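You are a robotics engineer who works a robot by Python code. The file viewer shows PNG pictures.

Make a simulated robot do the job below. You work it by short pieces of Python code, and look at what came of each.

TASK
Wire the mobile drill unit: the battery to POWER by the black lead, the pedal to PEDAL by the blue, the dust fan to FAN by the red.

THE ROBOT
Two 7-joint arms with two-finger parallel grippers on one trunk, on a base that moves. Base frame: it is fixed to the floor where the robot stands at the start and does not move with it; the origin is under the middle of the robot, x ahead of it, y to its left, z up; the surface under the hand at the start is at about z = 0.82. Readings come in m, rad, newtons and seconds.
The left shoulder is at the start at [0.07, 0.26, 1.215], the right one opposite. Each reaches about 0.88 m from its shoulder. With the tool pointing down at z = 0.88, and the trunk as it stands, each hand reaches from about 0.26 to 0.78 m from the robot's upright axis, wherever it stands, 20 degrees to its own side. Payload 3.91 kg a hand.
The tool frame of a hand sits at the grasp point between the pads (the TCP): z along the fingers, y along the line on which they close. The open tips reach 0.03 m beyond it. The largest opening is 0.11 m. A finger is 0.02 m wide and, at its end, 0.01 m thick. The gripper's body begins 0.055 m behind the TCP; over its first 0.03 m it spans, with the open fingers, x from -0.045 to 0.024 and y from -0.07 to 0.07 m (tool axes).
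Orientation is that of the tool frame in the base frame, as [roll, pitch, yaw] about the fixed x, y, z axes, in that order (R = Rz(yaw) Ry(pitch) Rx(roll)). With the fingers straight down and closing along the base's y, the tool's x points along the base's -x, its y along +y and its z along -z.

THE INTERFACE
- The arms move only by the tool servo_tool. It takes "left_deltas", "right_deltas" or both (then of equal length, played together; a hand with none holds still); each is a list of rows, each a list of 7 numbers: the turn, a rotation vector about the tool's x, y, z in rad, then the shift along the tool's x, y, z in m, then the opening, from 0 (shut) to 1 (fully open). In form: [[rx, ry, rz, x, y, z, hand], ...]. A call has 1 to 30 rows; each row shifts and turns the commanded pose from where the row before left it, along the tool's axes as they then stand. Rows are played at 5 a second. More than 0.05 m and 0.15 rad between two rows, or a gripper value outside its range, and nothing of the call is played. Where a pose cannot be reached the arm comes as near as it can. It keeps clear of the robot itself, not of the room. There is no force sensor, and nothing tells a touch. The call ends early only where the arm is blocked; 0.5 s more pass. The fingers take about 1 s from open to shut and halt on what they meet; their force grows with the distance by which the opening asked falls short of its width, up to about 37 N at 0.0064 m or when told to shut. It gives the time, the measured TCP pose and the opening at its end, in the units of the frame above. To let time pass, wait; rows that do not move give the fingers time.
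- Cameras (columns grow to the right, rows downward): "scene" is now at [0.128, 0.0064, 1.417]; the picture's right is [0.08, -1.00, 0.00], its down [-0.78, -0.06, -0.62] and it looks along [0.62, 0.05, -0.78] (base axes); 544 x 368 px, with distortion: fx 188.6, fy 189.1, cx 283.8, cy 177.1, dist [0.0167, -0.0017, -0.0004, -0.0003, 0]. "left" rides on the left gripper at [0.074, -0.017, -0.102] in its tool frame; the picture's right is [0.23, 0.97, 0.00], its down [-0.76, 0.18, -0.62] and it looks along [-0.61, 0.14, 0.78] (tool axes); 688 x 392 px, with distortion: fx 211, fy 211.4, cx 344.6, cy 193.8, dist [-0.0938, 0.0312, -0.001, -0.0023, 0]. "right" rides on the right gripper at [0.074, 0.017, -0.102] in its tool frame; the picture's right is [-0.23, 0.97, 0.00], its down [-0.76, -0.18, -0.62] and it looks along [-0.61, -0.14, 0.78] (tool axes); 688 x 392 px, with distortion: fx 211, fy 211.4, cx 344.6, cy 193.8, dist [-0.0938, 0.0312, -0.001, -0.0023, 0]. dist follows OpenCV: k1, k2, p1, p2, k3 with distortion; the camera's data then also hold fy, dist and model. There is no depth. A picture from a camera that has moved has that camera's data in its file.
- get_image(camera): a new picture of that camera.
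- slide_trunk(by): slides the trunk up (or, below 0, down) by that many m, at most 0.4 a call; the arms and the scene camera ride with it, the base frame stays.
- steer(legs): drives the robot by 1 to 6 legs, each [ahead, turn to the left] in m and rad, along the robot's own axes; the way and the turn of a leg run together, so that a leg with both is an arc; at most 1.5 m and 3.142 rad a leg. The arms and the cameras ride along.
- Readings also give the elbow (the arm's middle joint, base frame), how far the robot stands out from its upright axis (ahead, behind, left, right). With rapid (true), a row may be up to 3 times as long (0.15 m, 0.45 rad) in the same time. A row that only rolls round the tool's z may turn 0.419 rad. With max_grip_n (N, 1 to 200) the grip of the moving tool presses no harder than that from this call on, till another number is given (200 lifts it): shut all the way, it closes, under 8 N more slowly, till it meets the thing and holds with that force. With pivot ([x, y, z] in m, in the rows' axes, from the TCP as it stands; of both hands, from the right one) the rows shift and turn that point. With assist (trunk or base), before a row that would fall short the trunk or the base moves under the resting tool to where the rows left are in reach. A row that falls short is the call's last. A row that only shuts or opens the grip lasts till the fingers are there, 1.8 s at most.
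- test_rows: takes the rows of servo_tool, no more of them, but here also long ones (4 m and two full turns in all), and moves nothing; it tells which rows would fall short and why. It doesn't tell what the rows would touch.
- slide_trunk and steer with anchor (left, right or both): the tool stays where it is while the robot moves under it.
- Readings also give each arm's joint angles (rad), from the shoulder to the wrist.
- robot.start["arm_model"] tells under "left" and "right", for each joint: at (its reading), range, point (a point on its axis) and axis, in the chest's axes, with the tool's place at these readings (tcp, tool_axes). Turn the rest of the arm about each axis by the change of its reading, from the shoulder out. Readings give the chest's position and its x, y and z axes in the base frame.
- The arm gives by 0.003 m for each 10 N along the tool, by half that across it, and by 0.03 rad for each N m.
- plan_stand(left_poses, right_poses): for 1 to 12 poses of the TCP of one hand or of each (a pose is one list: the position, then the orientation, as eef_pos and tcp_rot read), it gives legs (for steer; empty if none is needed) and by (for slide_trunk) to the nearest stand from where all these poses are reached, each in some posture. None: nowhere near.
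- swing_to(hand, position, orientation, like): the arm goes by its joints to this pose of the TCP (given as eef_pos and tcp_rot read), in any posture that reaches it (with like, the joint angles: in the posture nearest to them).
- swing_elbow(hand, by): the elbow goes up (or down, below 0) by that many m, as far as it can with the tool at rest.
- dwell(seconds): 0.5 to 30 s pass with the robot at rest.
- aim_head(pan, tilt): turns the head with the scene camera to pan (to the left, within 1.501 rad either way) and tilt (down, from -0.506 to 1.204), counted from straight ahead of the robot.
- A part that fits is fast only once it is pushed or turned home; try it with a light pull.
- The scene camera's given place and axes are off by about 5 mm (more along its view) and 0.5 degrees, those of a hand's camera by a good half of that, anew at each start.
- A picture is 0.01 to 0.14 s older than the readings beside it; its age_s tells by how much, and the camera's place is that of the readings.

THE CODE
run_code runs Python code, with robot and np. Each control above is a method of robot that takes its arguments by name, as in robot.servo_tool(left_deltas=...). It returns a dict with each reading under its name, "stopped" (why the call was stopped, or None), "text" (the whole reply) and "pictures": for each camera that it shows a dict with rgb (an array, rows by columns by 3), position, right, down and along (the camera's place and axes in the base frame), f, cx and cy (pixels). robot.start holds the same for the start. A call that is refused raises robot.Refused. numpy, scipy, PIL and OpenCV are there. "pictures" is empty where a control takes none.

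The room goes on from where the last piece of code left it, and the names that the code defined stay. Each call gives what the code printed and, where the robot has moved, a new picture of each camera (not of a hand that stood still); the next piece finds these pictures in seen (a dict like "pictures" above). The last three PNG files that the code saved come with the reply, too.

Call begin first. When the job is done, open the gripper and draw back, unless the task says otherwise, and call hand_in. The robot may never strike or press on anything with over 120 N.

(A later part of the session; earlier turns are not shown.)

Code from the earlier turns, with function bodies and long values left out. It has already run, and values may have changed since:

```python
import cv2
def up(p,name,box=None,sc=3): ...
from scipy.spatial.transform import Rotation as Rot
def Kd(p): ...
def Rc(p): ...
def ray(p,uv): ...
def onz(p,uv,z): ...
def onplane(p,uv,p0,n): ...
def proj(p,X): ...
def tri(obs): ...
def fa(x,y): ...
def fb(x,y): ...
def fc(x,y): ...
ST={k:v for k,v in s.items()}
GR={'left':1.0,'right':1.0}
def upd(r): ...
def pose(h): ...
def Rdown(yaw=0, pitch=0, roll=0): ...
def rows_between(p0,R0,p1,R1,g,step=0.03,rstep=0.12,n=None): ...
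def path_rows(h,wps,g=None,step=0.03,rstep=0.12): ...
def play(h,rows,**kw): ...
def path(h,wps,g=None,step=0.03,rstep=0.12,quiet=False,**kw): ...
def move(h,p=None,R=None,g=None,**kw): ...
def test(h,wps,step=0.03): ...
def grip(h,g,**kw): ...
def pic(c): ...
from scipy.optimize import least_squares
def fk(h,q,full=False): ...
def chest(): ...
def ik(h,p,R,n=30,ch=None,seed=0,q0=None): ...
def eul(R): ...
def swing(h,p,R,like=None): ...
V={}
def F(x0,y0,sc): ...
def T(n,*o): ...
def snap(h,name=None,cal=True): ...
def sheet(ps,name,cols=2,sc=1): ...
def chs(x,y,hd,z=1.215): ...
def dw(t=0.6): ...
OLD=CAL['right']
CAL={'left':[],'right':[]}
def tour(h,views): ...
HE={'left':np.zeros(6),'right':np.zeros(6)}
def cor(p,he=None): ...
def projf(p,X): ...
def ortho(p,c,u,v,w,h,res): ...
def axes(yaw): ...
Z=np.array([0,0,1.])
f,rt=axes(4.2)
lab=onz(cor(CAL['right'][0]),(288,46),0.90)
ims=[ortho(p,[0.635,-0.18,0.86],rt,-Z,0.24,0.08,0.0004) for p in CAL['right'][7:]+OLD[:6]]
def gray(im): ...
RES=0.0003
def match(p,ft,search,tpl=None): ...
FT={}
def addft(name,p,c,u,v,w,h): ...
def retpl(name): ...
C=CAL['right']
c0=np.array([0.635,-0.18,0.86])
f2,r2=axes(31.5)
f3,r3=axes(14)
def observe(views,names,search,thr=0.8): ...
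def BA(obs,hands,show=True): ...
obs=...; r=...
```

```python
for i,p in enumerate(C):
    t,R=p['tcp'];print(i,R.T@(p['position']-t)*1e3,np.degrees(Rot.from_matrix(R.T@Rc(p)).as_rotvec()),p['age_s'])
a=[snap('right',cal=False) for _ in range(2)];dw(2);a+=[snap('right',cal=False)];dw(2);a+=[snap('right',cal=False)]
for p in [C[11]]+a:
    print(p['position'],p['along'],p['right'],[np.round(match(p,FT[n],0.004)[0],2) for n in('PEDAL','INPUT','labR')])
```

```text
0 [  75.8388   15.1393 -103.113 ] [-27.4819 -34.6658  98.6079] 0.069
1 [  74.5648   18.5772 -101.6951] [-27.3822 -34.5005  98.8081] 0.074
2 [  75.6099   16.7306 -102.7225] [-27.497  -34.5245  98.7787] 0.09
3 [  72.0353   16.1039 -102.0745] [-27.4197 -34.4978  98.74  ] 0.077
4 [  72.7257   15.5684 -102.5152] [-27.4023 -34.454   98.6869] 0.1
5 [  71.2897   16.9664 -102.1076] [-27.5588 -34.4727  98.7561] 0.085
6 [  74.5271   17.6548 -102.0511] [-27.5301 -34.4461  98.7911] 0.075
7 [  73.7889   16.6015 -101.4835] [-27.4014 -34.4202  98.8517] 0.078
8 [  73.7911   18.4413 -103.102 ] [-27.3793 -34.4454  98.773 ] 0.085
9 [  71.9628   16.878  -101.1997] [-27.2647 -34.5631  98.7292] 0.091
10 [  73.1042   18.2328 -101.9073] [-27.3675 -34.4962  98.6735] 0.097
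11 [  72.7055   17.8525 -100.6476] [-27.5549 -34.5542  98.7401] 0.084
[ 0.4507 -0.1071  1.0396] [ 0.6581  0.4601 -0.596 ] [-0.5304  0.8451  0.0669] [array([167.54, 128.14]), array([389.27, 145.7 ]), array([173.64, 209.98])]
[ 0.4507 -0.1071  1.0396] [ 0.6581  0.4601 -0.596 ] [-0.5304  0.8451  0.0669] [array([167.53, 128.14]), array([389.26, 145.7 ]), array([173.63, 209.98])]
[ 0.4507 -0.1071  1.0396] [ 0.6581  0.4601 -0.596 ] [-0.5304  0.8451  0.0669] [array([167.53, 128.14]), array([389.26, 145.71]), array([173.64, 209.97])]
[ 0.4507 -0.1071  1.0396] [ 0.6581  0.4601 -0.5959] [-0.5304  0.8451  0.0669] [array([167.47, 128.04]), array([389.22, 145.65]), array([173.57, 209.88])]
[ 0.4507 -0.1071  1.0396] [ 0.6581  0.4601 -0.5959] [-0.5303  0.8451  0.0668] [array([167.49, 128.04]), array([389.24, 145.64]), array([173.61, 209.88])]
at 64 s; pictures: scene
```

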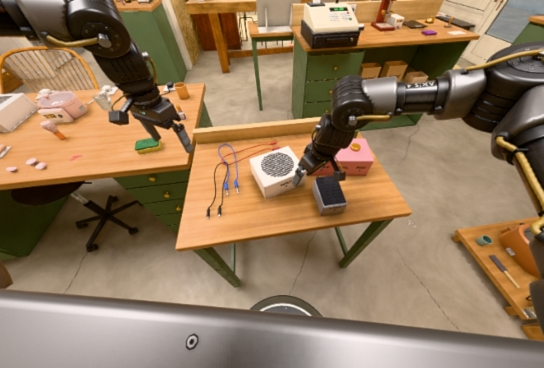

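```python
def TT(p,R):
    T=np.eye(4);T[:3,:3]=R;T[:3,3]=p;return T
def Tcam(p): return TT(p['position'],Rc(p))
def Tv(x): return TT(x[:3],Rot.from_rotvec(x[3:6]).as_matrix())
def vT(T): return np.r_[T[:3,3],Rot.from_matrix(T[:3,:3]).as_rotvec()]
inv=np.linalg.inv
def nomHE(h):
    sg=1 if h=='right' else -1
    M=np.mean([inv(TT(*p['tcp']))@Tcam(p) for p in CAL[h]+(OLD if h=='right' else [])],0);u,_,vt=np.linalg.svd(M[:3,:3]);return TT(M[:3,3],u@vt)
H0=nomHE('right');print(H0)
tg=[([0.62,-0.16,1.0],Rdown(180,0)),([0.66,-0.18,1.0],Rdown(215,0)),([0.66,-0.14,1.0],Rdown(135,0)),([0.68,-0.16,1.0],Rdown(90,0)),([0.64,-0.2,0.98],Rdown(70,10)),
([0.72,-0.2,0.99],Rdown(15,5)),([0.73,-0.22,0.99],Rdown(45,10)),([0.66,-0.15,0.98],Rdown(0,10)),([0.60,-0.22,0.94],Rdown(5,20)),([0.58,-0.13,0.96],Rdown(10,20)),([0.58,-0.2,0.95],Rdown(40,20)),([0.53,-0.05,0.96],Rdown(45,15))]
def cmdchain(x):
    T=[TT(*C[0]['tcp'])@Tv(x)]
    for i in range(1,12): T.append(T[-1]@inv(TT(*C[i-1]['tcp']))@TT(*tg[i]))
    return T
def withT(p,T):
    q=dict(p);q.pop('hand',None);q['position']=T[:3,3];q['right'],q['down'],q['along']=T[:3,:3].T;return q
names=list(FT);idx={id(p):i for i,p in enumerate(C)}
def fit(mode):
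    def res(x):
        if mode=='pic':Ts=[Tcam(p) for p in C]
        if mode=='tcp':Ts=[TT(*p['tcp'])@H0 for p in C]
        if mode=='avg':Ts=[Tcam(p)@Tv(0.5*vT(inv(Tcam(p))@TT(*p['tcp'])@H0)) for p in C]
        if mode=='cmd':Ts=[T@H0 for T in cmdchain(x[6:12])]
        cs=[withT(p,T@Tv(x[:6])) for p,T in zip(C,Ts)];r=[]
        for p,n,uv,sc in obs:
            j=12+3*names.index(n);r+=list(projf(cs[idx[id(p)]],x[j:j+3])[0]-uv)
        return np.r_[r,x[:12]*30]
    o=least_squares(res,np.r_[np.zeros(12),np.concatenate([FT[n]['c'] for n in names])],x_scale=0.001)
    print(mode,np.sqrt(np.mean(o.fun[:-12]**2)),o.x[:12]*1e3)
for m in('pic','tcp','avg','cmd'):fit(m)
for T,p in zip(cmdchain(np.zeros(6)),C): print((T[:3,3]-p['tcp'][0])*1e3,(T[:3,3]-(Tcam(p)@inv(H0))[:3,3])*1e3)
```

```text
[[-0.227  -0.7617 -0.6069  0.0733]
 [ 0.9739 -0.1778 -0.1411  0.017 ]
 [-0.0004 -0.6231  0.7821 -0.102 ]
 [ 0.      0.      0.      1.    ]]
pic 0.5590818913658128 [ 1.7786 -2.7622  1.6469 -3.6104 -8.8394 -0.3359  0.     -0.      0.
 -0.      0.     -0.    ]
tcp 0.6480673829316208 [-1.62   -1.244  -0.1523 -1.0248  9.0004  1.1878 -0.      0.     -0.
  0.      0.      0.    ]
avg 0.3751106551454728 [ 0.126  -2.0635  0.8211 -2.3506 -0.1568  0.3882 -0.     -0.      0.
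  0.      0.      0.    ]
cmd 0.6660931366712083 [-0.2107  2.6567 -5.8785 -4.9021  5.7245 -1.6904  0.      0.      0.
  0.0002 -0.0002 -0.    ]
[0. 0. 0.] [-2.2975 -1.9649 -1.2848]
[-1.  -3.   0.1] [-2.9612 -2.5666  0.4771]
[-2.5466 -3.2965 -0.7749] [-4.2944 -1.9012 -1.544 ]
[-0.8969 -2.1454  0.4678] [-1.8007 -3.388   0.4248]
[-0.2335 -3.9239 -0.499 ] [-1.6556 -3.8672 -1.0303]
[-0.8318 -3.515  -0.1969] [-2.8401 -4.1875 -0.5308]
[-1.7315 -2.4138  0.1527] [-0.3312 -2.1649  0.3077]
[-1.6494 -2.6651 -0.7825] [-1.1372 -2.2913 -0.0356]
[-1.3754 -3.9597 -0.6051] [-0.3373 -5.3197 -1.3427]
[-0.5768 -4.0808  0.3401] [-2.0393 -3.9491  0.7609]
[-1.8137 -3.5217 -0.423 ] [-1.1721 -4.5632 -0.3167]
[-3.2452 -2.0345 -1.688 ] [-3.37   -3.4517 -0.706 ]
at 64 s; pictures: none, as the robot has not moved
```

```python
Mir=np.diag([1,-1,1.])
HN={'right':TT([0.074,0.017,-0.102],H0[:3,:3])}
HN['left']=TT([0.074,-0.017,-0.102],Mir@H0[:3,:3]@np.diag([-1,1,1.]))
print(HN['left'])
def prior(p):
    if 'T0' not in p:
        A=Tcam(p);p['T0']=A@Tv(0.5*vT(inv(A)@TT(*p['tcp'])@HN[p['hand']]));p['d']=np.zeros(6)
    return p['T0']
def camT(p,he=None,d=None):
    T0=prior(p);return T0@Tv(p['d'] if d is None else d)@Tv(HE[p['hand']] if he is None else he)
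def cor(p,he=None,d=None):
    if 'hand' not in p: return p
    return withT(p,camT(p,he,d))
def toolT(p): return camT(p)@inv(Tv(HE[p['hand']]))@inv(HN[p['hand']])
SP,SR,SPX=0.00065,0.0008,0.15
def BA(obs,hands,show=True,fixed=()):
    names=[n for n in FT if sum(o[1]==n for o in obs)>=2 and n not in fixed];obs=[o for o in obs if o[1] in names or o[1] in fixed]
    vs=[];[vs.append(o[0]) for o in obs if not any(o[0] is v for v in vs)];vi={id(v):i for i,v in enumerate(vs)}
    for v in vs: prior(v)
    x0=np.concatenate([HE[h] for h in hands]+[FT[n]['c'] for n in names]+[v['d'] for v in vs]);k=6*len(hands);k2=k+3*len(names)
    byv=[[o for o in obs if o[0] is v] for v in vs];obs=sum(byv,[])
    def res(x):
        he=dict(HE);he.update({h:x[6*i:6*i+6] for i,h in enumerate(hands)});r=[]
        pt={n:FT[n]['c'] for n in fixed};pt.update({n:x[k+3*i:k+3*i+3] for i,n in enumerate(names)})
        for i,v in enumerate(vs):
            c=cor(v,he[v['hand']],x[k2+6*i:k2+6*i+6])
            e=(projf(c,np.array([pt[o[1]] for o in byv[i]]))[0]-np.array([o[2] for o in byv[i]])).ravel()/SPX
            r.append(np.sign(e)*np.sqrt(2*4*(np.sqrt(1+e*e/4)-1)))
        for h in hands: r.append(np.r_[he[h][:3]/0.002,he[h][3:]/0.004])
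        r.append((x[k2:].reshape(-1,6)/np.array([SP]*3+[SR]*3)).ravel())
        return np.concatenate(r)
    o=least_squares(res,x0,x_scale=0.001,max_nfev=15)
    for i,h in enumerate(hands): HE[h]=o.x[6*i:6*i+6]
    for i,v in enumerate(vs): v['d']=o.x[k2+6*i:k2+6*i+6]
    for i,n in enumerate(names): FT[n]['c']=o.x[k+3*i:k+3*i+3];retpl(n)
    r=o.fun[:2*len(obs)].reshape(-1,2)*SPX
    if show:
        D=o.x[k2:].reshape(-1,6)
        print('n',len(obs),'rms px',np.sqrt((r**2).mean()),'view mm',D[:,:3].std()*1e3,'mrad',D[:,3:].std()*1e3)
        sd=np.sqrt(np.diag(np.linalg.inv(o.jac.T@o.jac)))
        for i,h in enumerate(hands): print(h,HE[h][:3]*1e3,np.degrees(HE[h][3:]),'sd',sd[6*i:6*i+3]*1e3,np.degrees(sd[6*i+3:6*i+6]))
        for i,n in enumerate(names): print(n,FT[n]['c'],sum(o_[1]==n for o_ in obs),np.round(sd[k+3*i:k+3*i+3]*1e3,2))
    return obs,r
HE['right']=np.zeros(6)
for it in range(2):
    obs=observe(C+OLD,FT,0.006,0.85);obs,r=BA(obs,['right'],it==1)
def grid(im,c,res,step=0.01,axes=('a','b')):
    im=im.copy();h,w=im.shape[:2];o=im.copy();n=int(max(h,w)*res/step/2)+1
    for i in range(-n,n+1):
        x=int(round((w-1)/2+i*step/res));y=int(round((h-1)/2+i*step/res));col=(255,255,0) if i==0 else ((0,255,255) if i%5==0 else (255,255,255))
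        cv2.line(o,(x,0),(x,h),col,1);cv2.line(o,(0,y),(w,y),col,1)
    return cv2.addWeighted(im,0.7,o,0.3,0)
X,Y=np.array([1.,0,0]),np.array([0,1.,0])
ims=[grid(ortho(p,[0.78,-0.18,0.914],-Y,-X,0.3,0.3,0.0005),0,0.0005) for p in (C[3],C[5],OLD[6],OLD[7])]
sheet(ims,'a.png',2)
```

```text
[[ 0.227  -0.7617 -0.6069  0.074 ]
 [ 0.9739  0.1778  0.1411 -0.017 ]
 [ 0.0004 -0.6231  0.7821 -0.102 ]
 [ 0.      0.      0.      1.    ]]
n 62 rms px 0.03958255662119408 view mm 0.36390092150156 mrad 0.17264299791851836
right [ 0.823  -0.1468 -0.6343] [-0.0881 -0.1103 -0.0023] sd [0.4127 0.8863 0.9373] [0.0844 0.0994 0.102 ]
labL [ 0.692  -0.1138  0.916 ] 11 [0.27 0.26 1.22]
labR [ 0.6939 -0.1576  0.916 ] 18 [0.25 0.22 1.22]
POWER [ 0.6264 -0.1044  0.8648] 9 [0.35 0.25 1.25]
PEDAL [ 0.6319 -0.1798  0.8648] 8 [0.32 0.21 1.23]
FAN [ 0.6373 -0.2556  0.8656] 7 [0.4  0.3  1.26]
INPUT [0.5429 0.0206 0.8713] 4 [0.54 0.74 1.42]
OUT [ 0.8192 -0.2183  0.8751] 5 [0.78 0.42 1.48]
at 64 s; pictures: a.png
```

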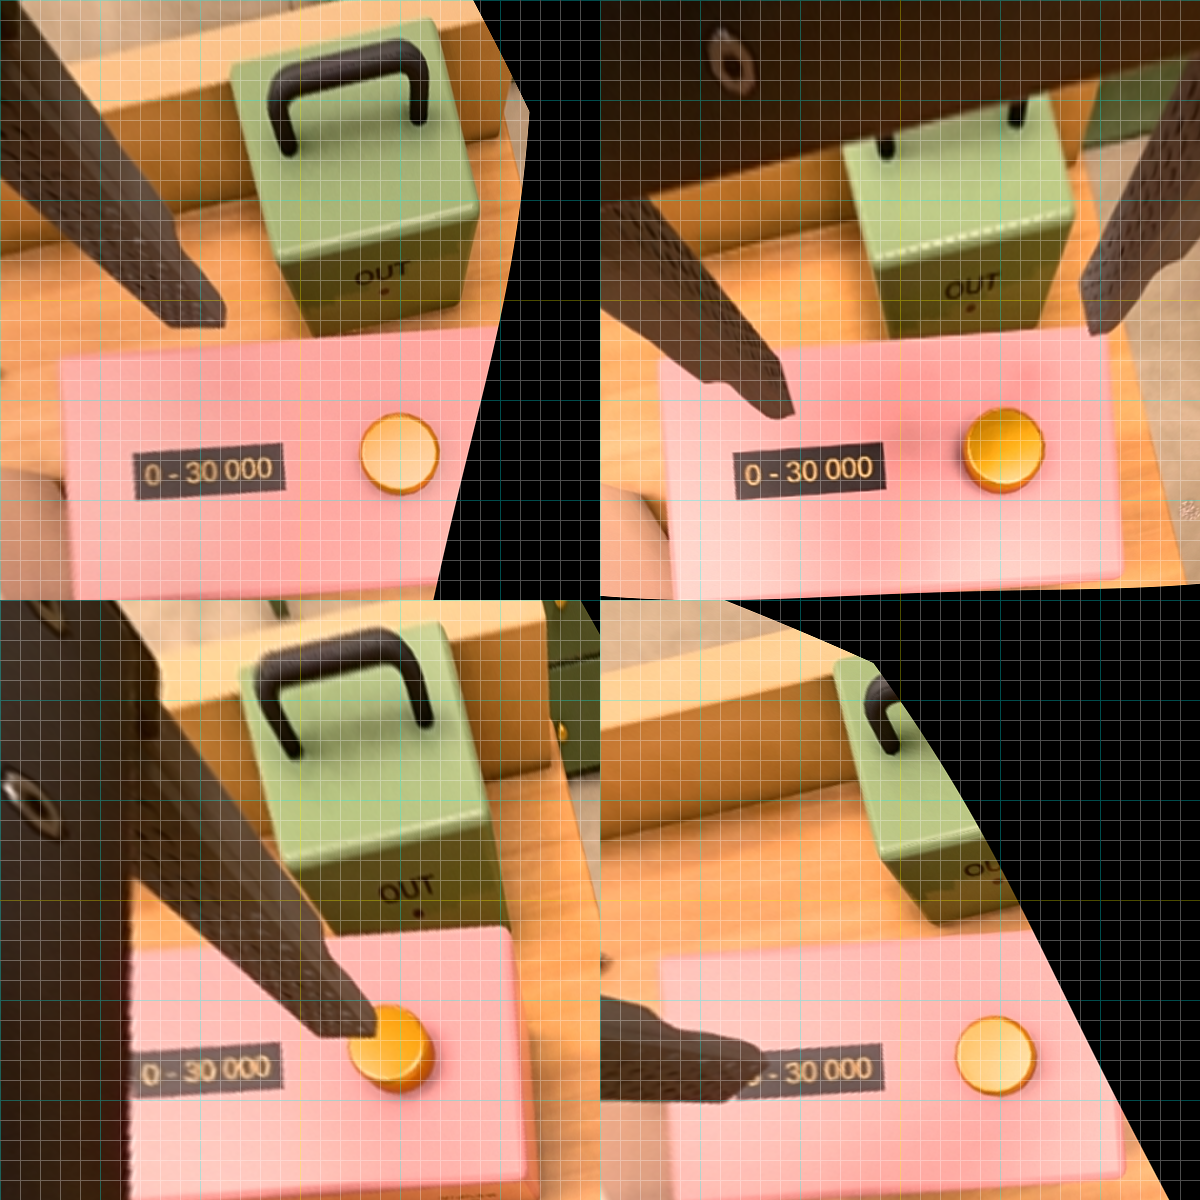

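```python
move('right',[0.55,-0.18,1.08],Rdown(40,0))
move('left',[0.52,0.30,1.08],Rdown(-50,0))
r=upd(robot.steer(legs=[[0.13,0]]));print(r['text'])
def pnp(p,names=None,search=0.006,thr=0.85,show=True):
    prior(p);obs=observe([p],names or FT,search,thr)
    if not obs: print('no features');return 0
    def res(d):
        c=cor(p,None,d);e=(projf(c,np.array([FT[o[1]]['c'] for o in obs]))[0]-np.array([o[2] for o in obs])).ravel()/SPX
        return np.r_[np.sign(e)*np.sqrt(8*(np.sqrt(1+e*e/4)-1)),d/np.array([SP]*3+[SR]*3)]
    o=least_squares(res,p['d'],x_scale=0.001);p['d']=o.x
    if show: print('pnp',[(o_[1],round(o_[3],2)) for o_ in obs],'shift mm',np.round(Rc(p)@o.x[:3]*1e3,2),'mrad',np.round(o.x[3:]*1e3,1),'rms',round(float(np.sqrt(np.mean(o.fun[:-6]**2))*SPX),2))
    return len(obs)
move('right',[0.66,-0.17,1.0],Rdown(25,12));dw()
p=snap('right','R4',cal=False);pnp(p,search=0.015)
```

```text
right at [ 0.5486 -0.1776  1.0768] err mm [-1.4  2.4 -3.2] rot err deg [0.07 0.06 0.6 ] w 0.1099
left at [0.5194 0.3025 1.0783] err mm [-0.6  2.5 -1.7] rot err deg [ 0.23 -0.    0.  ] w 0.1098
time_s: 68.5
left_eef_pos: [0.6477, 0.2995, 1.079]
left_tcp_rot: [3.134, -0.001, 2.267]
left_grip_width: 0.1098
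left_joint angles: [2.197, 0.623, -2.145, 1.82, -1.278, 0.433, 1.812]
left_elbow: [0.4701, 0.4603, 1.3877]
right_eef_pos: [0.6753, -0.1785, 1.0789]
right_tcp_rot: [-3.14, 0.002, -2.436]
right_grip_width: 0.1099
right_joint angles: [2.103, 0.34, -2.032, 1.655, -1.262, 0.473, 2.136]
right_elbow: [0.5184, -0.3593, 1.3853]
trunk travel left (down, up): [-0.722, 0.218]
robot x, y, heading: [0.1299, 0.0001, -0.003]
stands out: [0.601, 0.284, 0.54, 0.436]
chest position: [0.1273, 0.0, 1.2119]
chest axes: [[1.0, -0.0018, 0.0022], [0.0018, 1.0, 0.0], [-0.0022, 0.0, 1.0]]
head pan, tilt: [0.08, 0.895]
right at [ 0.6629 -0.169   0.9966] err mm [ 2.9  1.  -3.4] rot err deg [-0.19  0.32 -0.34] w 0.1099
pnp [('labL', 0.99), ('labR', 0.98)] shift mm [ 0.39 -0.74  0.07] mrad [-0.1 -0.3 -0. ] rms 0.02
at 70 s; pictures: scene, right, left
```

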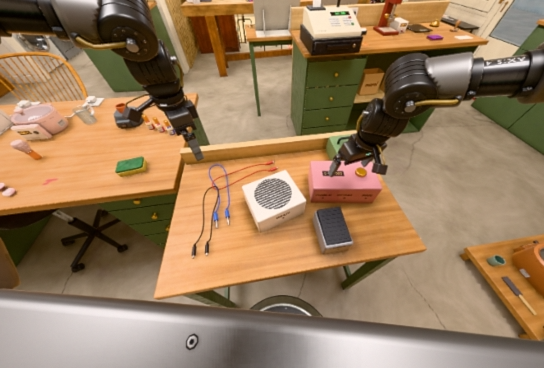

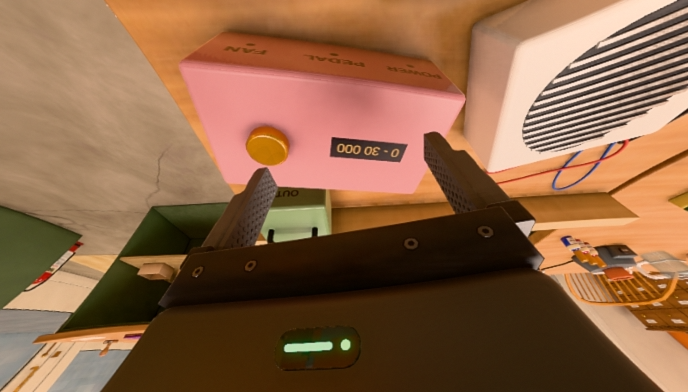

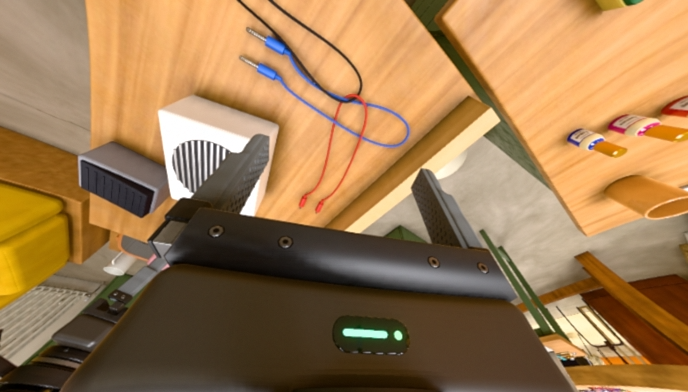

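```python
EST={h:TT(*pose(h)) for h in('left','right')}
def blend(h,T,gain=0.3):
    M=TT(*pose(h));d=vT(inv(T)@M)
    EST[h]=M if (np.linalg.norm(d[:3])>0.006 or np.linalg.norm(d[3:])>0.03) else T@Tv(gain*d)
def resync():
    for h in EST: EST[h]=TT(*pose(h))
def path_rows(h,wps,g=None,step=0.03,rstep=0.12):
    p,R=EST[h][:3,3].copy(),EST[h][:3,:3].copy();rows=[]
    if g is None:g=GR[h]
    for p1,R1 in wps:
        p1=p if p1 is None else np.array(p1,float);R1=R if R1 is None else R1
        rows+=rows_between(p,R,p1,R1,g,step,rstep);p,R=p1,R1
    return rows,p,R
def path(h,wps,g=None,step=0.03,rstep=0.12,quiet=False,gain=0.3,check=True,**kw):
    rows,p,R=path_rows(h,wps,g,step,rstep)
    if check:
        t=robot.test_rows(**{h+'_deltas':rows[:30]})['text']
        if 'fall short' in t: raise RuntimeError(t)
    r=None
    for i in range(0,len(rows),30):
        r=upd(robot.servo_tool(**{h+'_deltas':rows[i:i+30]},**kw));GR[h]=rows[-1][6]
        if r.get('stopped') or 'out of reach' in r['text']:
            blend(h,TT(p,R),gain);raise RuntimeError(r['text'])
    pm,Rm=pose(h);blend(h,TT(p,R),gain)
    if not quiet: print(h,'at',pm,'err mm',np.round((pm-p)*1e3,1),'deg',np.round(np.degrees(Rot.from_matrix(Rm@R.T).as_rotvec()),2),'w',ST[h+'_grip_width'],'q',np.round(ST[h+'_joint angles'],2))
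    return r
def steer(legs,**kw):
    r=upd(robot.steer(legs=legs,**kw));resync();print('base',ST['robot x, y, heading']);return r
move('right',[0.62,-0.36,1.08],Rdown(30,0))
LV=[]
for p,R in [([0.74,0.18,0.98],Rdown(-55,0)),([0.78,0.12,0.98],Rdown(-55,5)),([0.76,0.08,0.98],Rdown(-10,10)),([0.70,0.02,0.99],Rdown(-70,10)),([0.72,0.05,0.98],Rdown(-120,0))]:
    move('left',p,R);dw();LV.append(snap('left'))
sheet(LV,'a.png')
```

```text
right at [ 0.619  -0.3623  1.0817] err mm [-1.  -2.3  1.7] deg [0.36 0.01 0.17] w 0.1099 q [ 2.27  0.79 -2.18  1.9  -1.33  0.42  2.05]
left at [0.7373 0.18   0.98  ] err mm [-2.7  0.   0. ] deg [ 0.2  -0.18  0.25] w 0.1098 q [ 1.91  0.24 -2.16  1.38 -1.14  0.41  1.74]
left at [0.7797 0.1205 0.9798] err mm [-0.3  0.5 -0.2] deg [ 0.36  0.   -0.19] w 0.1098 q [ 1.85  0.1  -2.14  1.13 -1.1   0.47  1.69]
left at [0.7593 0.0799 0.9814] err mm [-0.7 -0.1  1.4] deg [-0.28 -0.09  0.18] w 0.1098 q [ 1.79  0.12 -1.92  1.28 -1.23  0.16  2.59]
left at [0.6995 0.0198 0.9892] err mm [-0.5 -0.2 -0.8] deg [ 0.08 -0.13 -0.14] w 0.1098 q [ 1.88  0.08 -1.99  1.47 -1.03  0.31  1.79]
left at [0.7206 0.0496 0.9808] err mm [ 0.6 -0.4  0.8] deg [-0.07 -0.   -0.13] w 0.1098 q [ 1.94 -0.04 -2.23  1.31 -1.    0.52  0.86]
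at 85 s; pictures: scene, right, left, a.png
```

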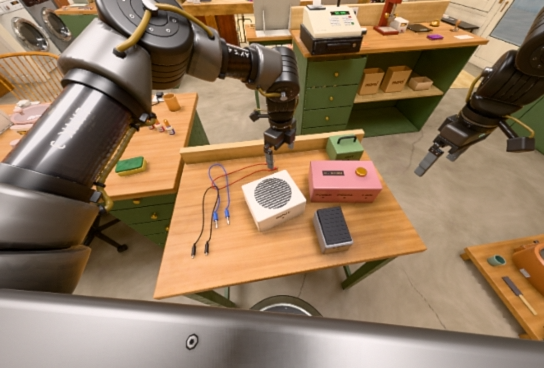

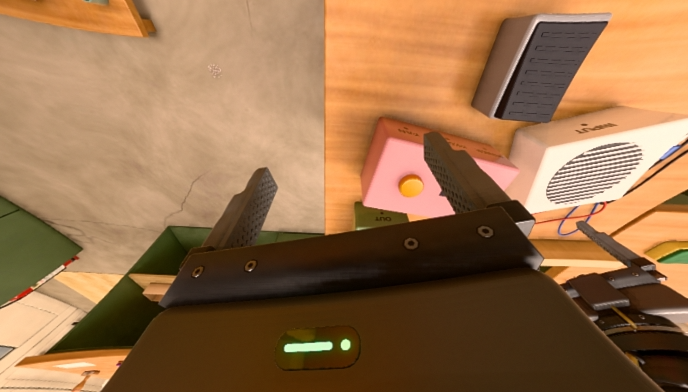

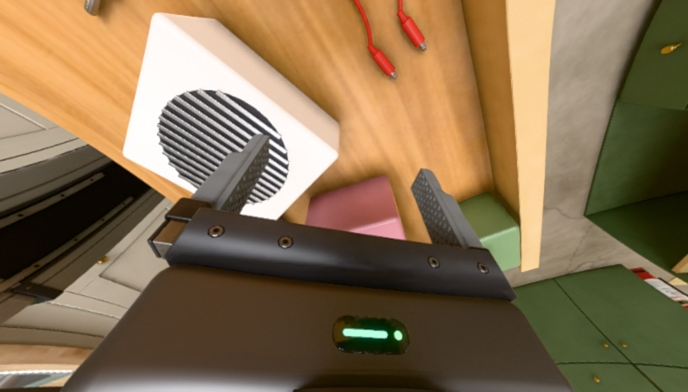

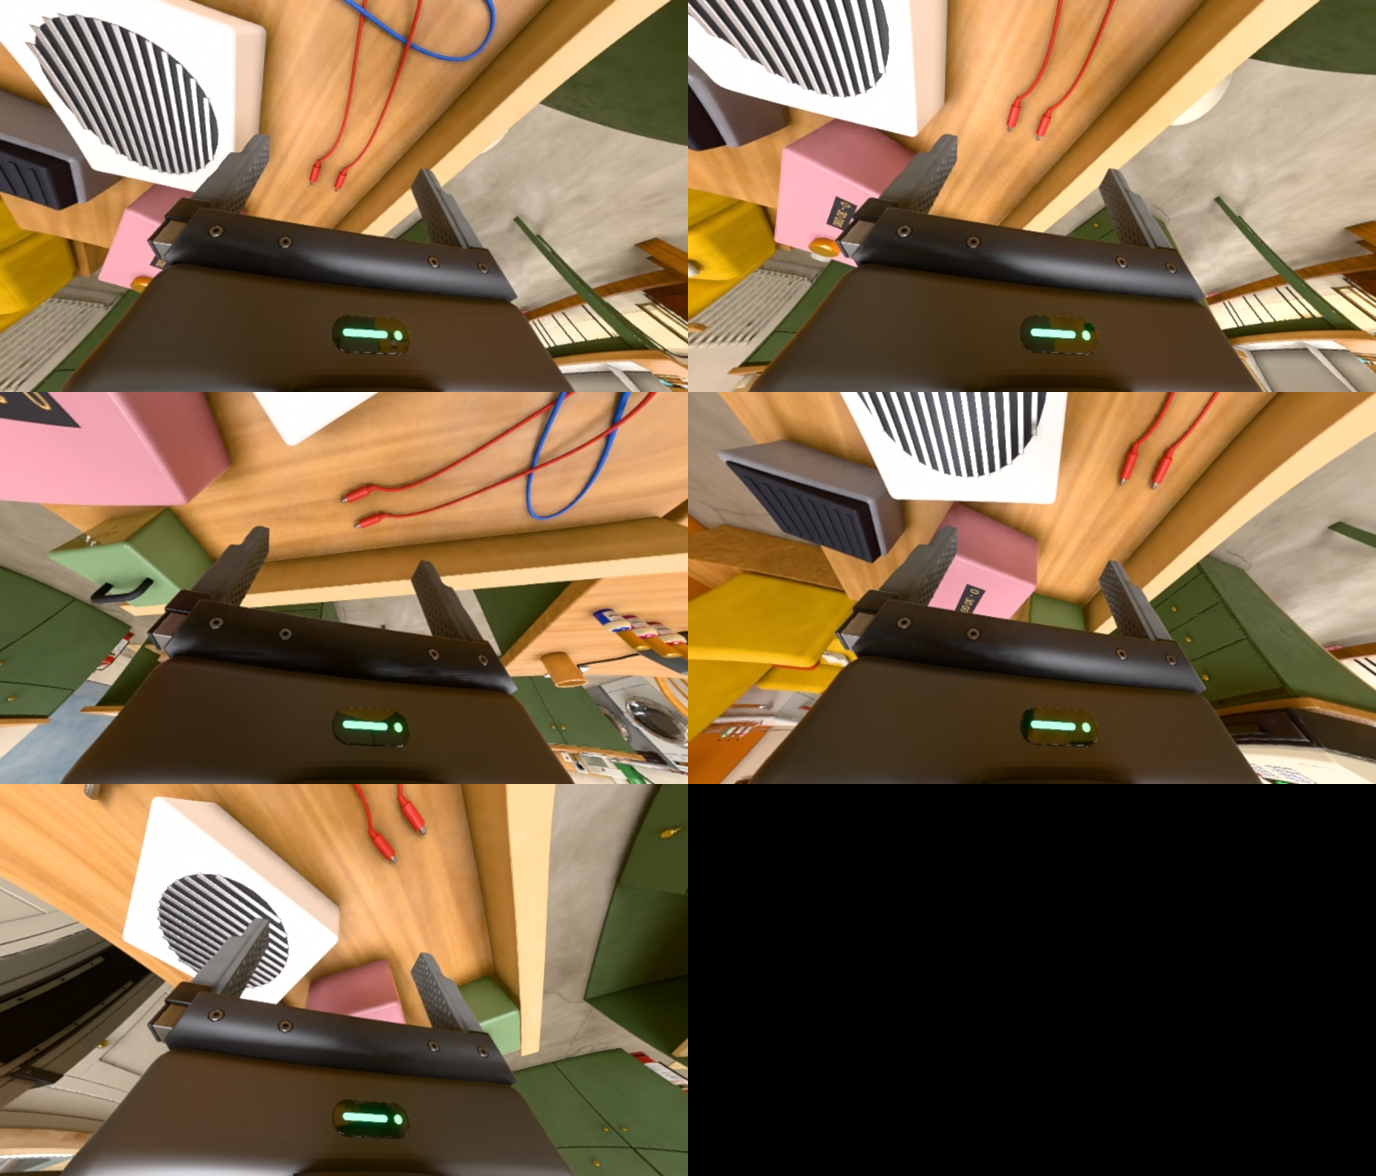

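```python
def tops(ps,c,size,res,name,cols=3,step=0.01):
    ims=[grid(ortho(p,c,-Y,-X,size,size,res),0,res,step) for p in ps];sheet(ims,name,cols)
tops(LV+[C[5]],[0.795,0.10,0.828],0.09,0.0002,'a.png')
def plane(p,uv1,uv2):
    o,a=ray(cor(p),uv1);_,b=ray(cor(p),uv2);n=np.cross(a,b);return o,n/np.linalg.norm(n)
for z in (0.82,0.825):
    print(z,'foot',onz(cor(LV[4]),(460,0),z),onz(cor(LV[4]),(491,190),z),onz(cor(LV[2]),(250,170),z),onz(cor(LV[2]),(600,131),z))
for z in (0.86,0.87,0.88,0.89,0.9):
    print(z,'top',[round(float(onz(cor(LV[i]),uv,z)@axes(13.8)[0]),4) for i,uv in[(4,(506,10)),(4,(517,150)),(2,(300,191)),(2,(550,160)),(0,(500,104))]])
up(LV[2],'b.png',(150,60,688,240),2.5);up(LV[4],'c.png',(330,0,600,280),4)
```

```text
0.82 foot [0.8579 0.1153 0.82  ] [ 0.9155 -0.1423  0.82  ] [ 0.9053 -0.0762  0.82  ] [0.7896 0.4137 0.82  ]
0.825 foot [0.8557 0.1154 0.825 ] [ 0.9123 -0.1373  0.825 ] [ 0.9005 -0.0731  0.825 ] [0.7872 0.407  0.825 ]
0.86 top [0.8762, 0.8765, 0.8809, 0.8699, 0.885]
0.87 top [0.8705, 0.8709, 0.8707, 0.8603, 0.8774]
0.88 top [0.8649, 0.8653, 0.8605, 0.8506, 0.8698]
0.89 top [0.8593, 0.8596, 0.8503, 0.8409, 0.8622]
0.9 top [0.8537, 0.854, 0.8401, 0.8313, 0.8546]
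at 85 s; pictures: a.png, b.png, c.png
```

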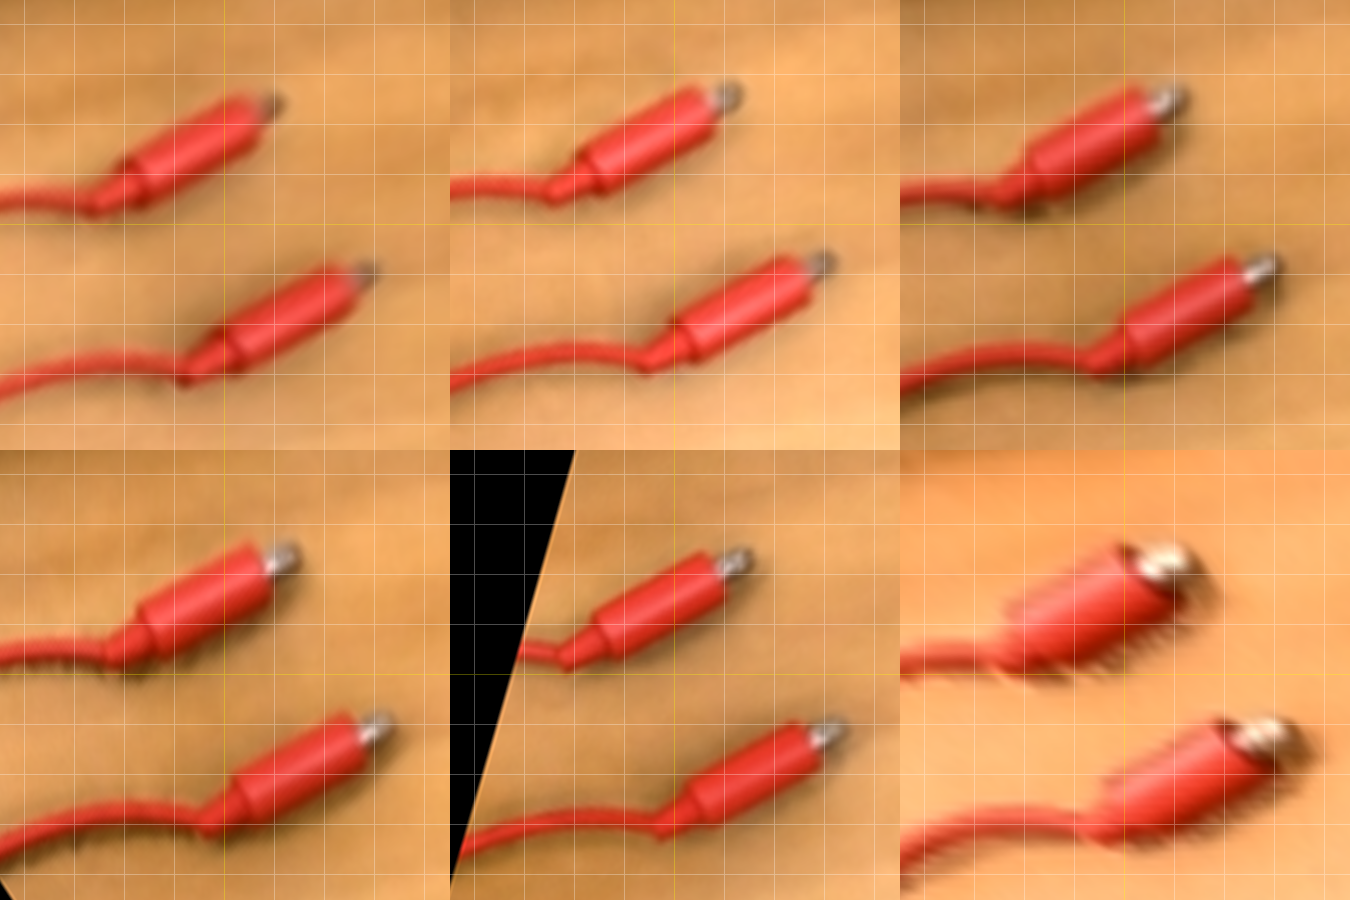

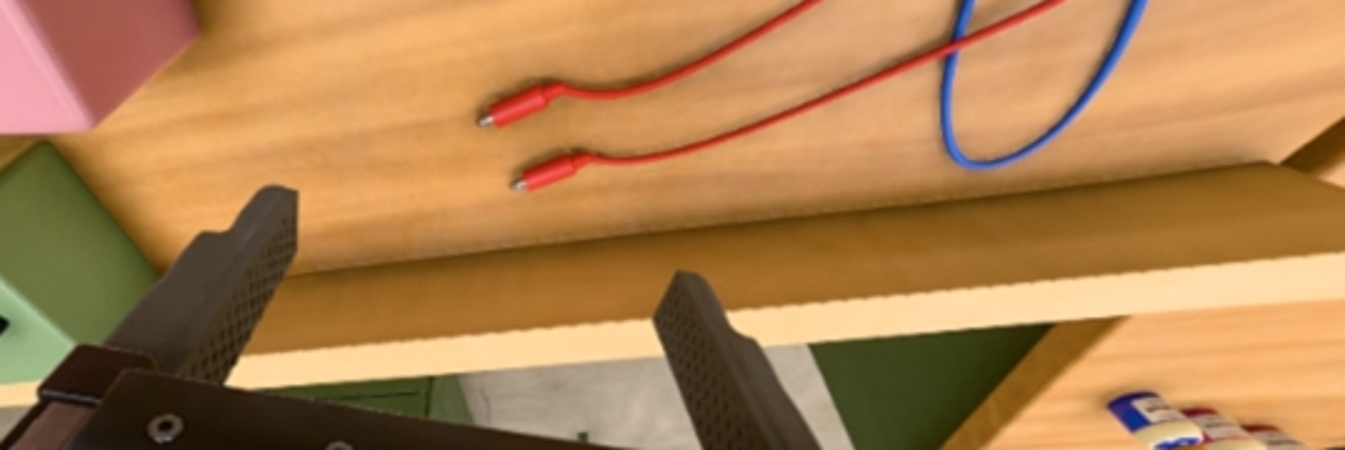

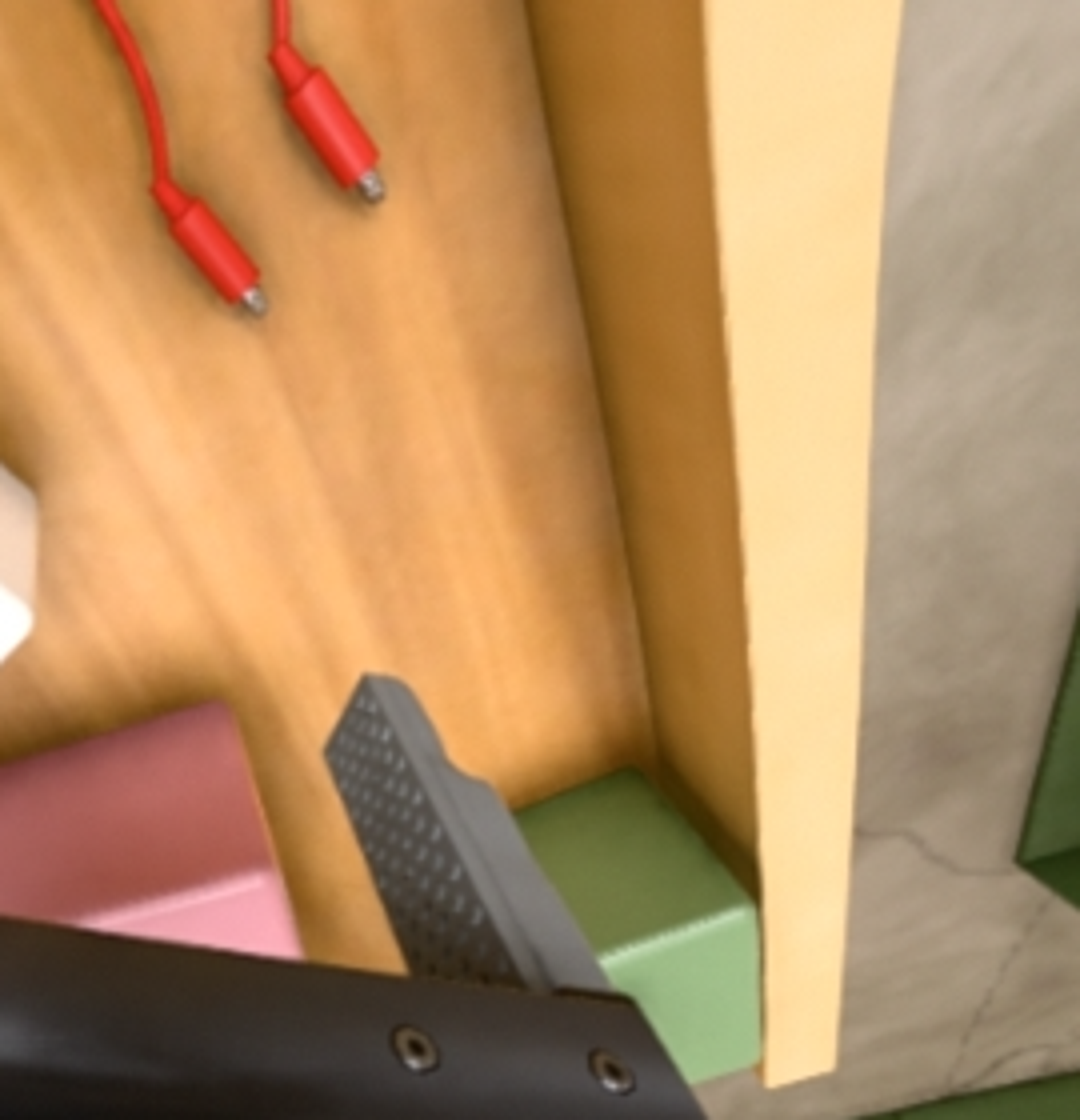

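```python
# plug model: s measured from body front (0) backwards negative; segments (s0,s1,r0,r1)
def colmask(rgb,col):
    a=rgb.astype(np.float32);R,G,B=a[...,0],a[...,1],a[...,2]
    if col=='red': return np.clip(((R-G)/(R+10)-0.42)/0.25,0,1)
    if col=='blue': return np.clip(((B-R)/(B+R+10)+0.25)/0.55,0,1)
    if col=='black': return np.clip((170-R)/100,0,1)
def dirv(yaw,pit): return np.array([np.cos(yaw)*np.cos(pit),np.sin(yaw)*np.cos(pit),np.sin(pit)])
def edges_cyl(p,c,d,r,L,col,ns=9):
    # left/right silhouette offsets of a cylinder about c, as planes holding its axis
    pc=cor(p);v=c-pc['position'];w=np.cross(d,v);w/=np.linalg.norm(w)
    im=ortho(p,c,w,d,4*r,L,0.0001);m=colmask(im,col)
    out=[]
    for rows in np.array_split(np.arange(m.shape[0]),ns):
        pr=m[rows].mean(0);n=len(pr);mid=n//2
        lo=np.where(pr[:mid]<0.5)[0];hi=np.where(pr[mid:]<0.5)[0]
        if len(lo)==0 or len(hi)==0: continue
        a=lo[-1]+.5;b=hi[0]+mid-.5
        if b-a<r/0.0001: continue
        s_=(rows.mean()-(m.shape[0]-1)/2)*0.0001
        out.append((c+d*s_+w*((a+b)/2-(n-1)/2)*0.0001,(b-a)*0.0001))
    return out
def fit_axis(ps,c,yaw,r,L,col,flat=True):
    c=np.array(c,float);yaw=np.radians(yaw);pit=0
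    for it in range(3):
        d=dirv(yaw,pit);E=[(cor(p)['position'],edges_cyl(p,c,d,r,L,col)) for p in ps]
        side=np.cross(Z,d);side/=np.linalg.norm(side)
        def res(x):
            c2=c+side*x[0]+Z*x[1];d2=dirv(yaw+x[2],pit+x[3]);rr=[]
            for o,es in E:
                n=np.cross(d2,c2-o);n/=np.linalg.norm(n)
                rr+=[np.dot(n,P-c2)*1e3 for P,w in es]
            return np.r_[rr,x[1]*30,(pit+x[3])*(300 if flat else 1)]
        o=least_squares(res,np.zeros(4),loss='soft_l1',f_scale=0.3,x_scale=0.001);x=o.x
        c=c+side*x[0]+Z*x[1];yaw+=x[2];pit+=x[3]
    print('axis',c,'yaw',round(np.degrees(yaw),1),'pitch',round(np.degrees(pit),1),'rms',round(float(np.sqrt(np.mean(o.fun**2))),2),'diam',[round(np.median([w for P,w in es])*1e3,1) if es else None for o_,es in E])
    return c,np.degrees(yaw)
cF,yF=fit_axis(LV+[C[5],C[2]],[0.809,0.105,0.828],-60,0.0052,0.016,'red')
cN,yN=fit_axis(LV+[C[5],C[2]],[0.777,0.087,0.828],-60,0.0052,0.016,'red')
cN,yN=fit_axis(LV,[0.777,0.087,0.828],-60,0.0052,0.016,'red')
```

```text
axis [0.8108 0.106  0.8231] yaw -59.3 pitch -0.0 rms 1.42 diam [np.float64(10.9), np.float64(8.2), np.float64(11.2), np.float64(11.4), np.float64(11.5), np.float64(7.7), np.float64(8.3)]
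axis [0.777  0.087  0.8222] yaw -60.5 pitch 0.0 rms 1.6 diam [np.float64(11.1), np.float64(11.0), np.float64(11.5), np.float64(11.6), np.float64(11.6), np.float64(7.6), np.float64(8.1)]
axis [0.7758 0.086  0.829 ] yaw -52.2 pitch -0.0 rms 1.39 diam [np.float64(10.7), np.float64(10.7), np.float64(11.1), np.float64(11.3), np.float64(11.3)]
at 85 s; pictures: none, as the robot has not moved
```

```python
def colmask(rgb,col):
    a=rgb.astype(np.float32);R,G,B=a[...,0],a[...,1],a[...,2]
    if col=='red':
        h=(G-B)/(R-B+5);return np.clip((0.46-h)/0.42,0,1)*(R-B>40)
    if col=='blue': return np.clip(((B-R)+120)/280,0,1)
    if col=='black': return np.clip((190-R)/150,0,1)
cF,yF=fit_axis(LV+[C[5],C[2]],[0.809,0.105,0.828],-60,0.0052,0.016,'red')
cN,yN=fit_axis(LV+[C[5],C[2]],[0.777,0.087,0.828],-60,0.0052,0.016,'red')
_=fit_axis(LV,[0.777,0.087,0.828],-60,0.0052,0.016,'red')
_=fit_axis(LV,[0.809,0.105,0.828],-60,0.0052,0.016,'red')
im=[ortho(p,[0.795,0.10,0.828],-Y,-X,0.09,0.09,0.0003) for p in LV+[C[5],C[2]]]
sheet(im+[np.dstack([colmask(i,'red')*255]*3).astype(np.uint8) for i in im],'a.png',4)
```

```text
axis [0.8106 0.1059 0.8261] yaw -60.9 pitch 0.0 rms 1.28 diam [np.float64(11.0), np.float64(11.1), np.float64(10.7), np.float64(10.9), np.float64(11.2), np.float64(11.0), np.float64(11.6)]
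axis [0.777  0.087  0.8254] yaw -60.7 pitch 0.0 rms 1.34 diam [np.float64(10.9), np.float64(11.4), np.float64(10.8), np.float64(10.8), np.float64(11.1), np.float64(10.9), np.float64(11.8)]
axis [0.7769 0.087  0.8255] yaw -60.9 pitch -0.0 rms 1.57 diam [np.float64(10.9), np.float64(11.3), np.float64(10.8), np.float64(10.8), np.float64(11.1)]
axis [0.8105 0.1059 0.8263] yaw -60.9 pitch -0.0 rms 1.49 diam [np.float64(11.0), np.float64(11.1), np.float64(10.7), np.float64(11.0), np.float64(11.2)]
at 85 s; pictures: a.png
```

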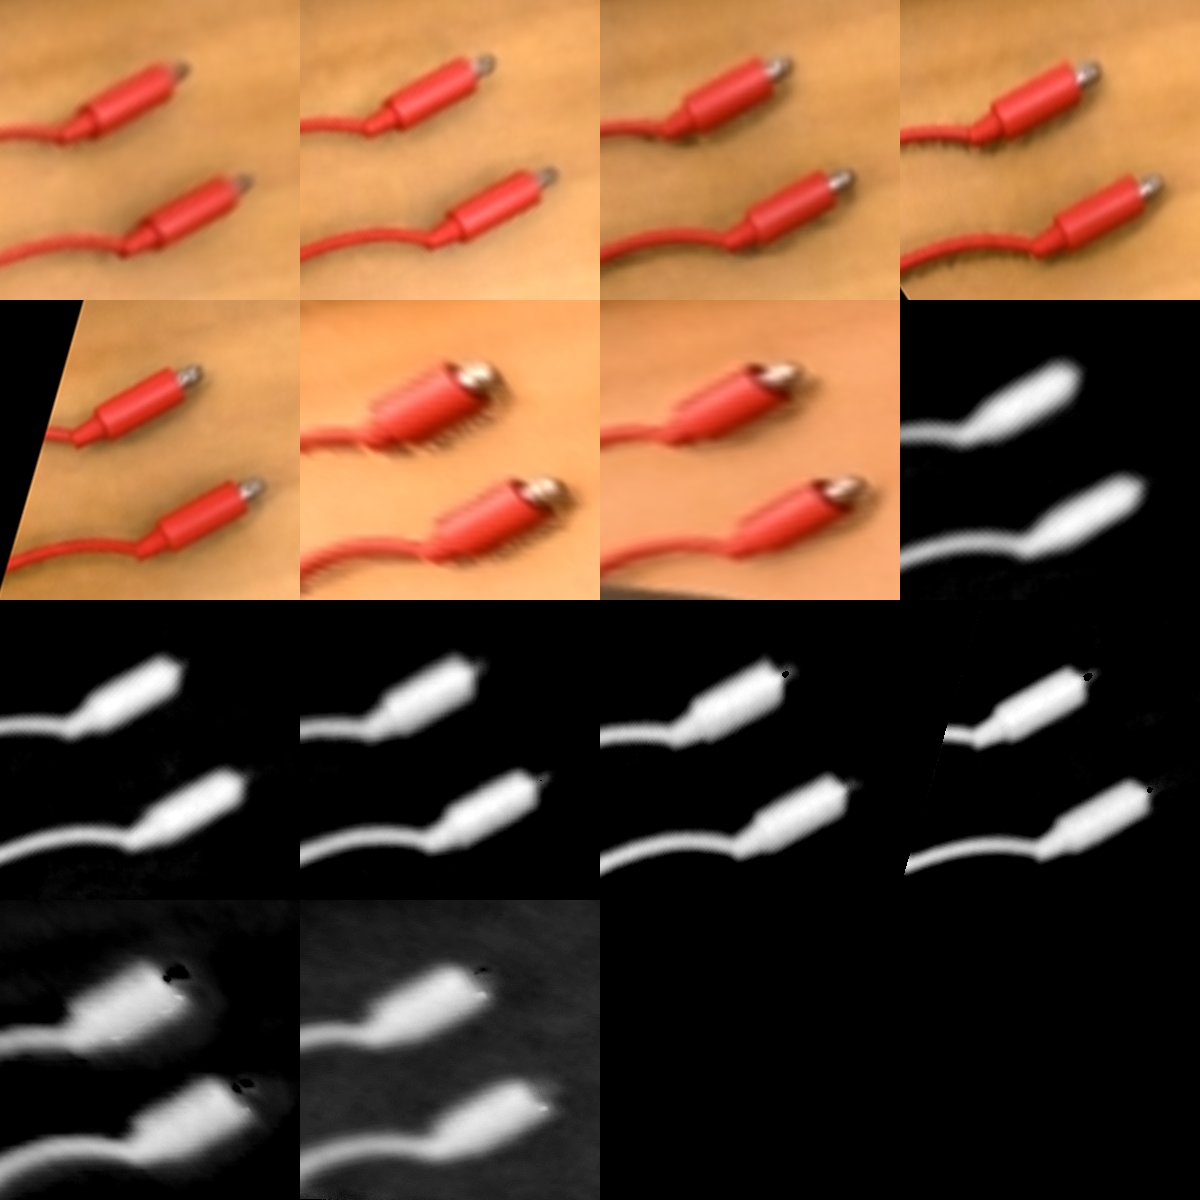

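```python
LW=[]
for p,R in [([0.64,-0.07,1.0],Rdown(-165,0)),([0.68,-0.09,1.0],Rdown(-120,0)),([0.70,-0.10,0.99],Rdown(-75,0)),([0.70,-0.09,0.99],Rdown(-30,0)),([0.64,-0.08,0.98],Rdown(-35,18)),([0.60,-0.06,0.98],Rdown(-45,20)),([0.54,0.02,0.98],Rdown(-60,15))]:
    try: move('left',p,R);dw();LW.append(snap('left'))
    except RuntimeError as e: print(p,str(e)[:200])
sheet(LW,'a.png')
for it in range(2):
    obs=observe(C+OLD+CAL['left']+[V['R4']],FT,0.007,0.85);obs,r=BA(obs,['right','left'],it==1)
cF,yF=fit_axis(LV+[C[5],C[2]],[0.809,0.105,0.828],-60,0.0052,0.016,'red')
```

```text
left at [ 0.6407 -0.0717  0.9983] err mm [ 0.7 -1.7 -1.7] deg [0.17 0.16 0.07] w 0.1098 q [ 2.02 -0.27 -2.15  1.38 -0.95  0.56  0.39]
left at [ 0.6803 -0.0904  1.0007] err mm [ 0.3 -0.4  0.7] deg [-0.05  0.26  0.16] w 0.1098 q [ 1.91 -0.36 -2.1   1.03 -1.16  0.61  0.91]
left at [ 0.6958 -0.0967  0.9906] err mm [-4.2  3.3  0.6] deg [-0.36  0.01 -4.73] w 0.1098 q [ 1.86 -0.41 -2.14  0.87 -1.18  0.64  1.52]
left at [ 0.7014 -0.0906  0.9896] err mm [ 1.4 -0.6 -0.4] deg [-0.08 -0.09  0.4 ] w 0.1098 q [ 1.83 -0.4  -2.07  0.81 -1.28  0.58  2.29]
left at [ 0.6424 -0.0801  0.9797] err mm [ 2.4 -0.1 -0.3] deg [ 0.18 -0.18 -0.07] w 0.1098 q [ 1.81 -0.1  -1.83  1.61 -1.14 -0.06  2.68]
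left at [ 0.5994 -0.0617  0.9813] err mm [-0.6 -1.7  1.3] deg [-0.02 -0.14 -0.04] w 0.1098 q [ 1.83 -0.01 -1.82  1.86 -1.1  -0.14  2.65]
left at [0.5405 0.0201 0.9807] err mm [0.5 0.1 0.7] deg [0.03 0.04 0.03] w 0.1098 q [ 1.86  0.17 -1.82  2.17 -1.1  -0.09  2.52]
n 78 rms px 0.03845351935137013 view mm 0.34867096954256493 mrad 0.1595984902836715
right [ 0.701  -0.6313  0.0501] [-0.0816 -0.0863 -0.0163] sd [0.3968 0.7426 0.7785] [0.0818 0.0927 0.0916]
left [-1.0077 -0.7012 -4.0002] [-0.0371  0.0263 -0.0916] sd [0.6752 0.9213 0.8461] [0.1824 0.1528 0.1266]
labL [ 0.6919 -0.1138  0.9153] 19 [0.22 0.2  0.98]
labR [ 0.6938 -0.1575  0.9152] 24 [0.22 0.19 0.99]
POWER [ 0.6264 -0.1045  0.8641] 11 [0.26 0.2  0.99]
PEDAL [ 0.6319 -0.1797  0.8642] 8 [0.29 0.2  1.  ]
FAN [ 0.6374 -0.2553  0.8651] 7 [0.38 0.29 1.04]
INPUT [0.543  0.0202 0.8708] 4 [0.46 0.68 1.19]
OUT [ 0.8191 -0.2181  0.8742] 5 [0.74 0.37 1.29]
axis [0.81   0.1056 0.826 ] yaw -61.0 pitch 0.0 rms 0.31 diam [np.float64(11.2), np.float64(11.2), np.float64(10.9), np.float64(11.1), np.float64(11.3), np.float64(11.0), np.float64(11.6)]
at 100 s; pictures: scene, left, a.png
```

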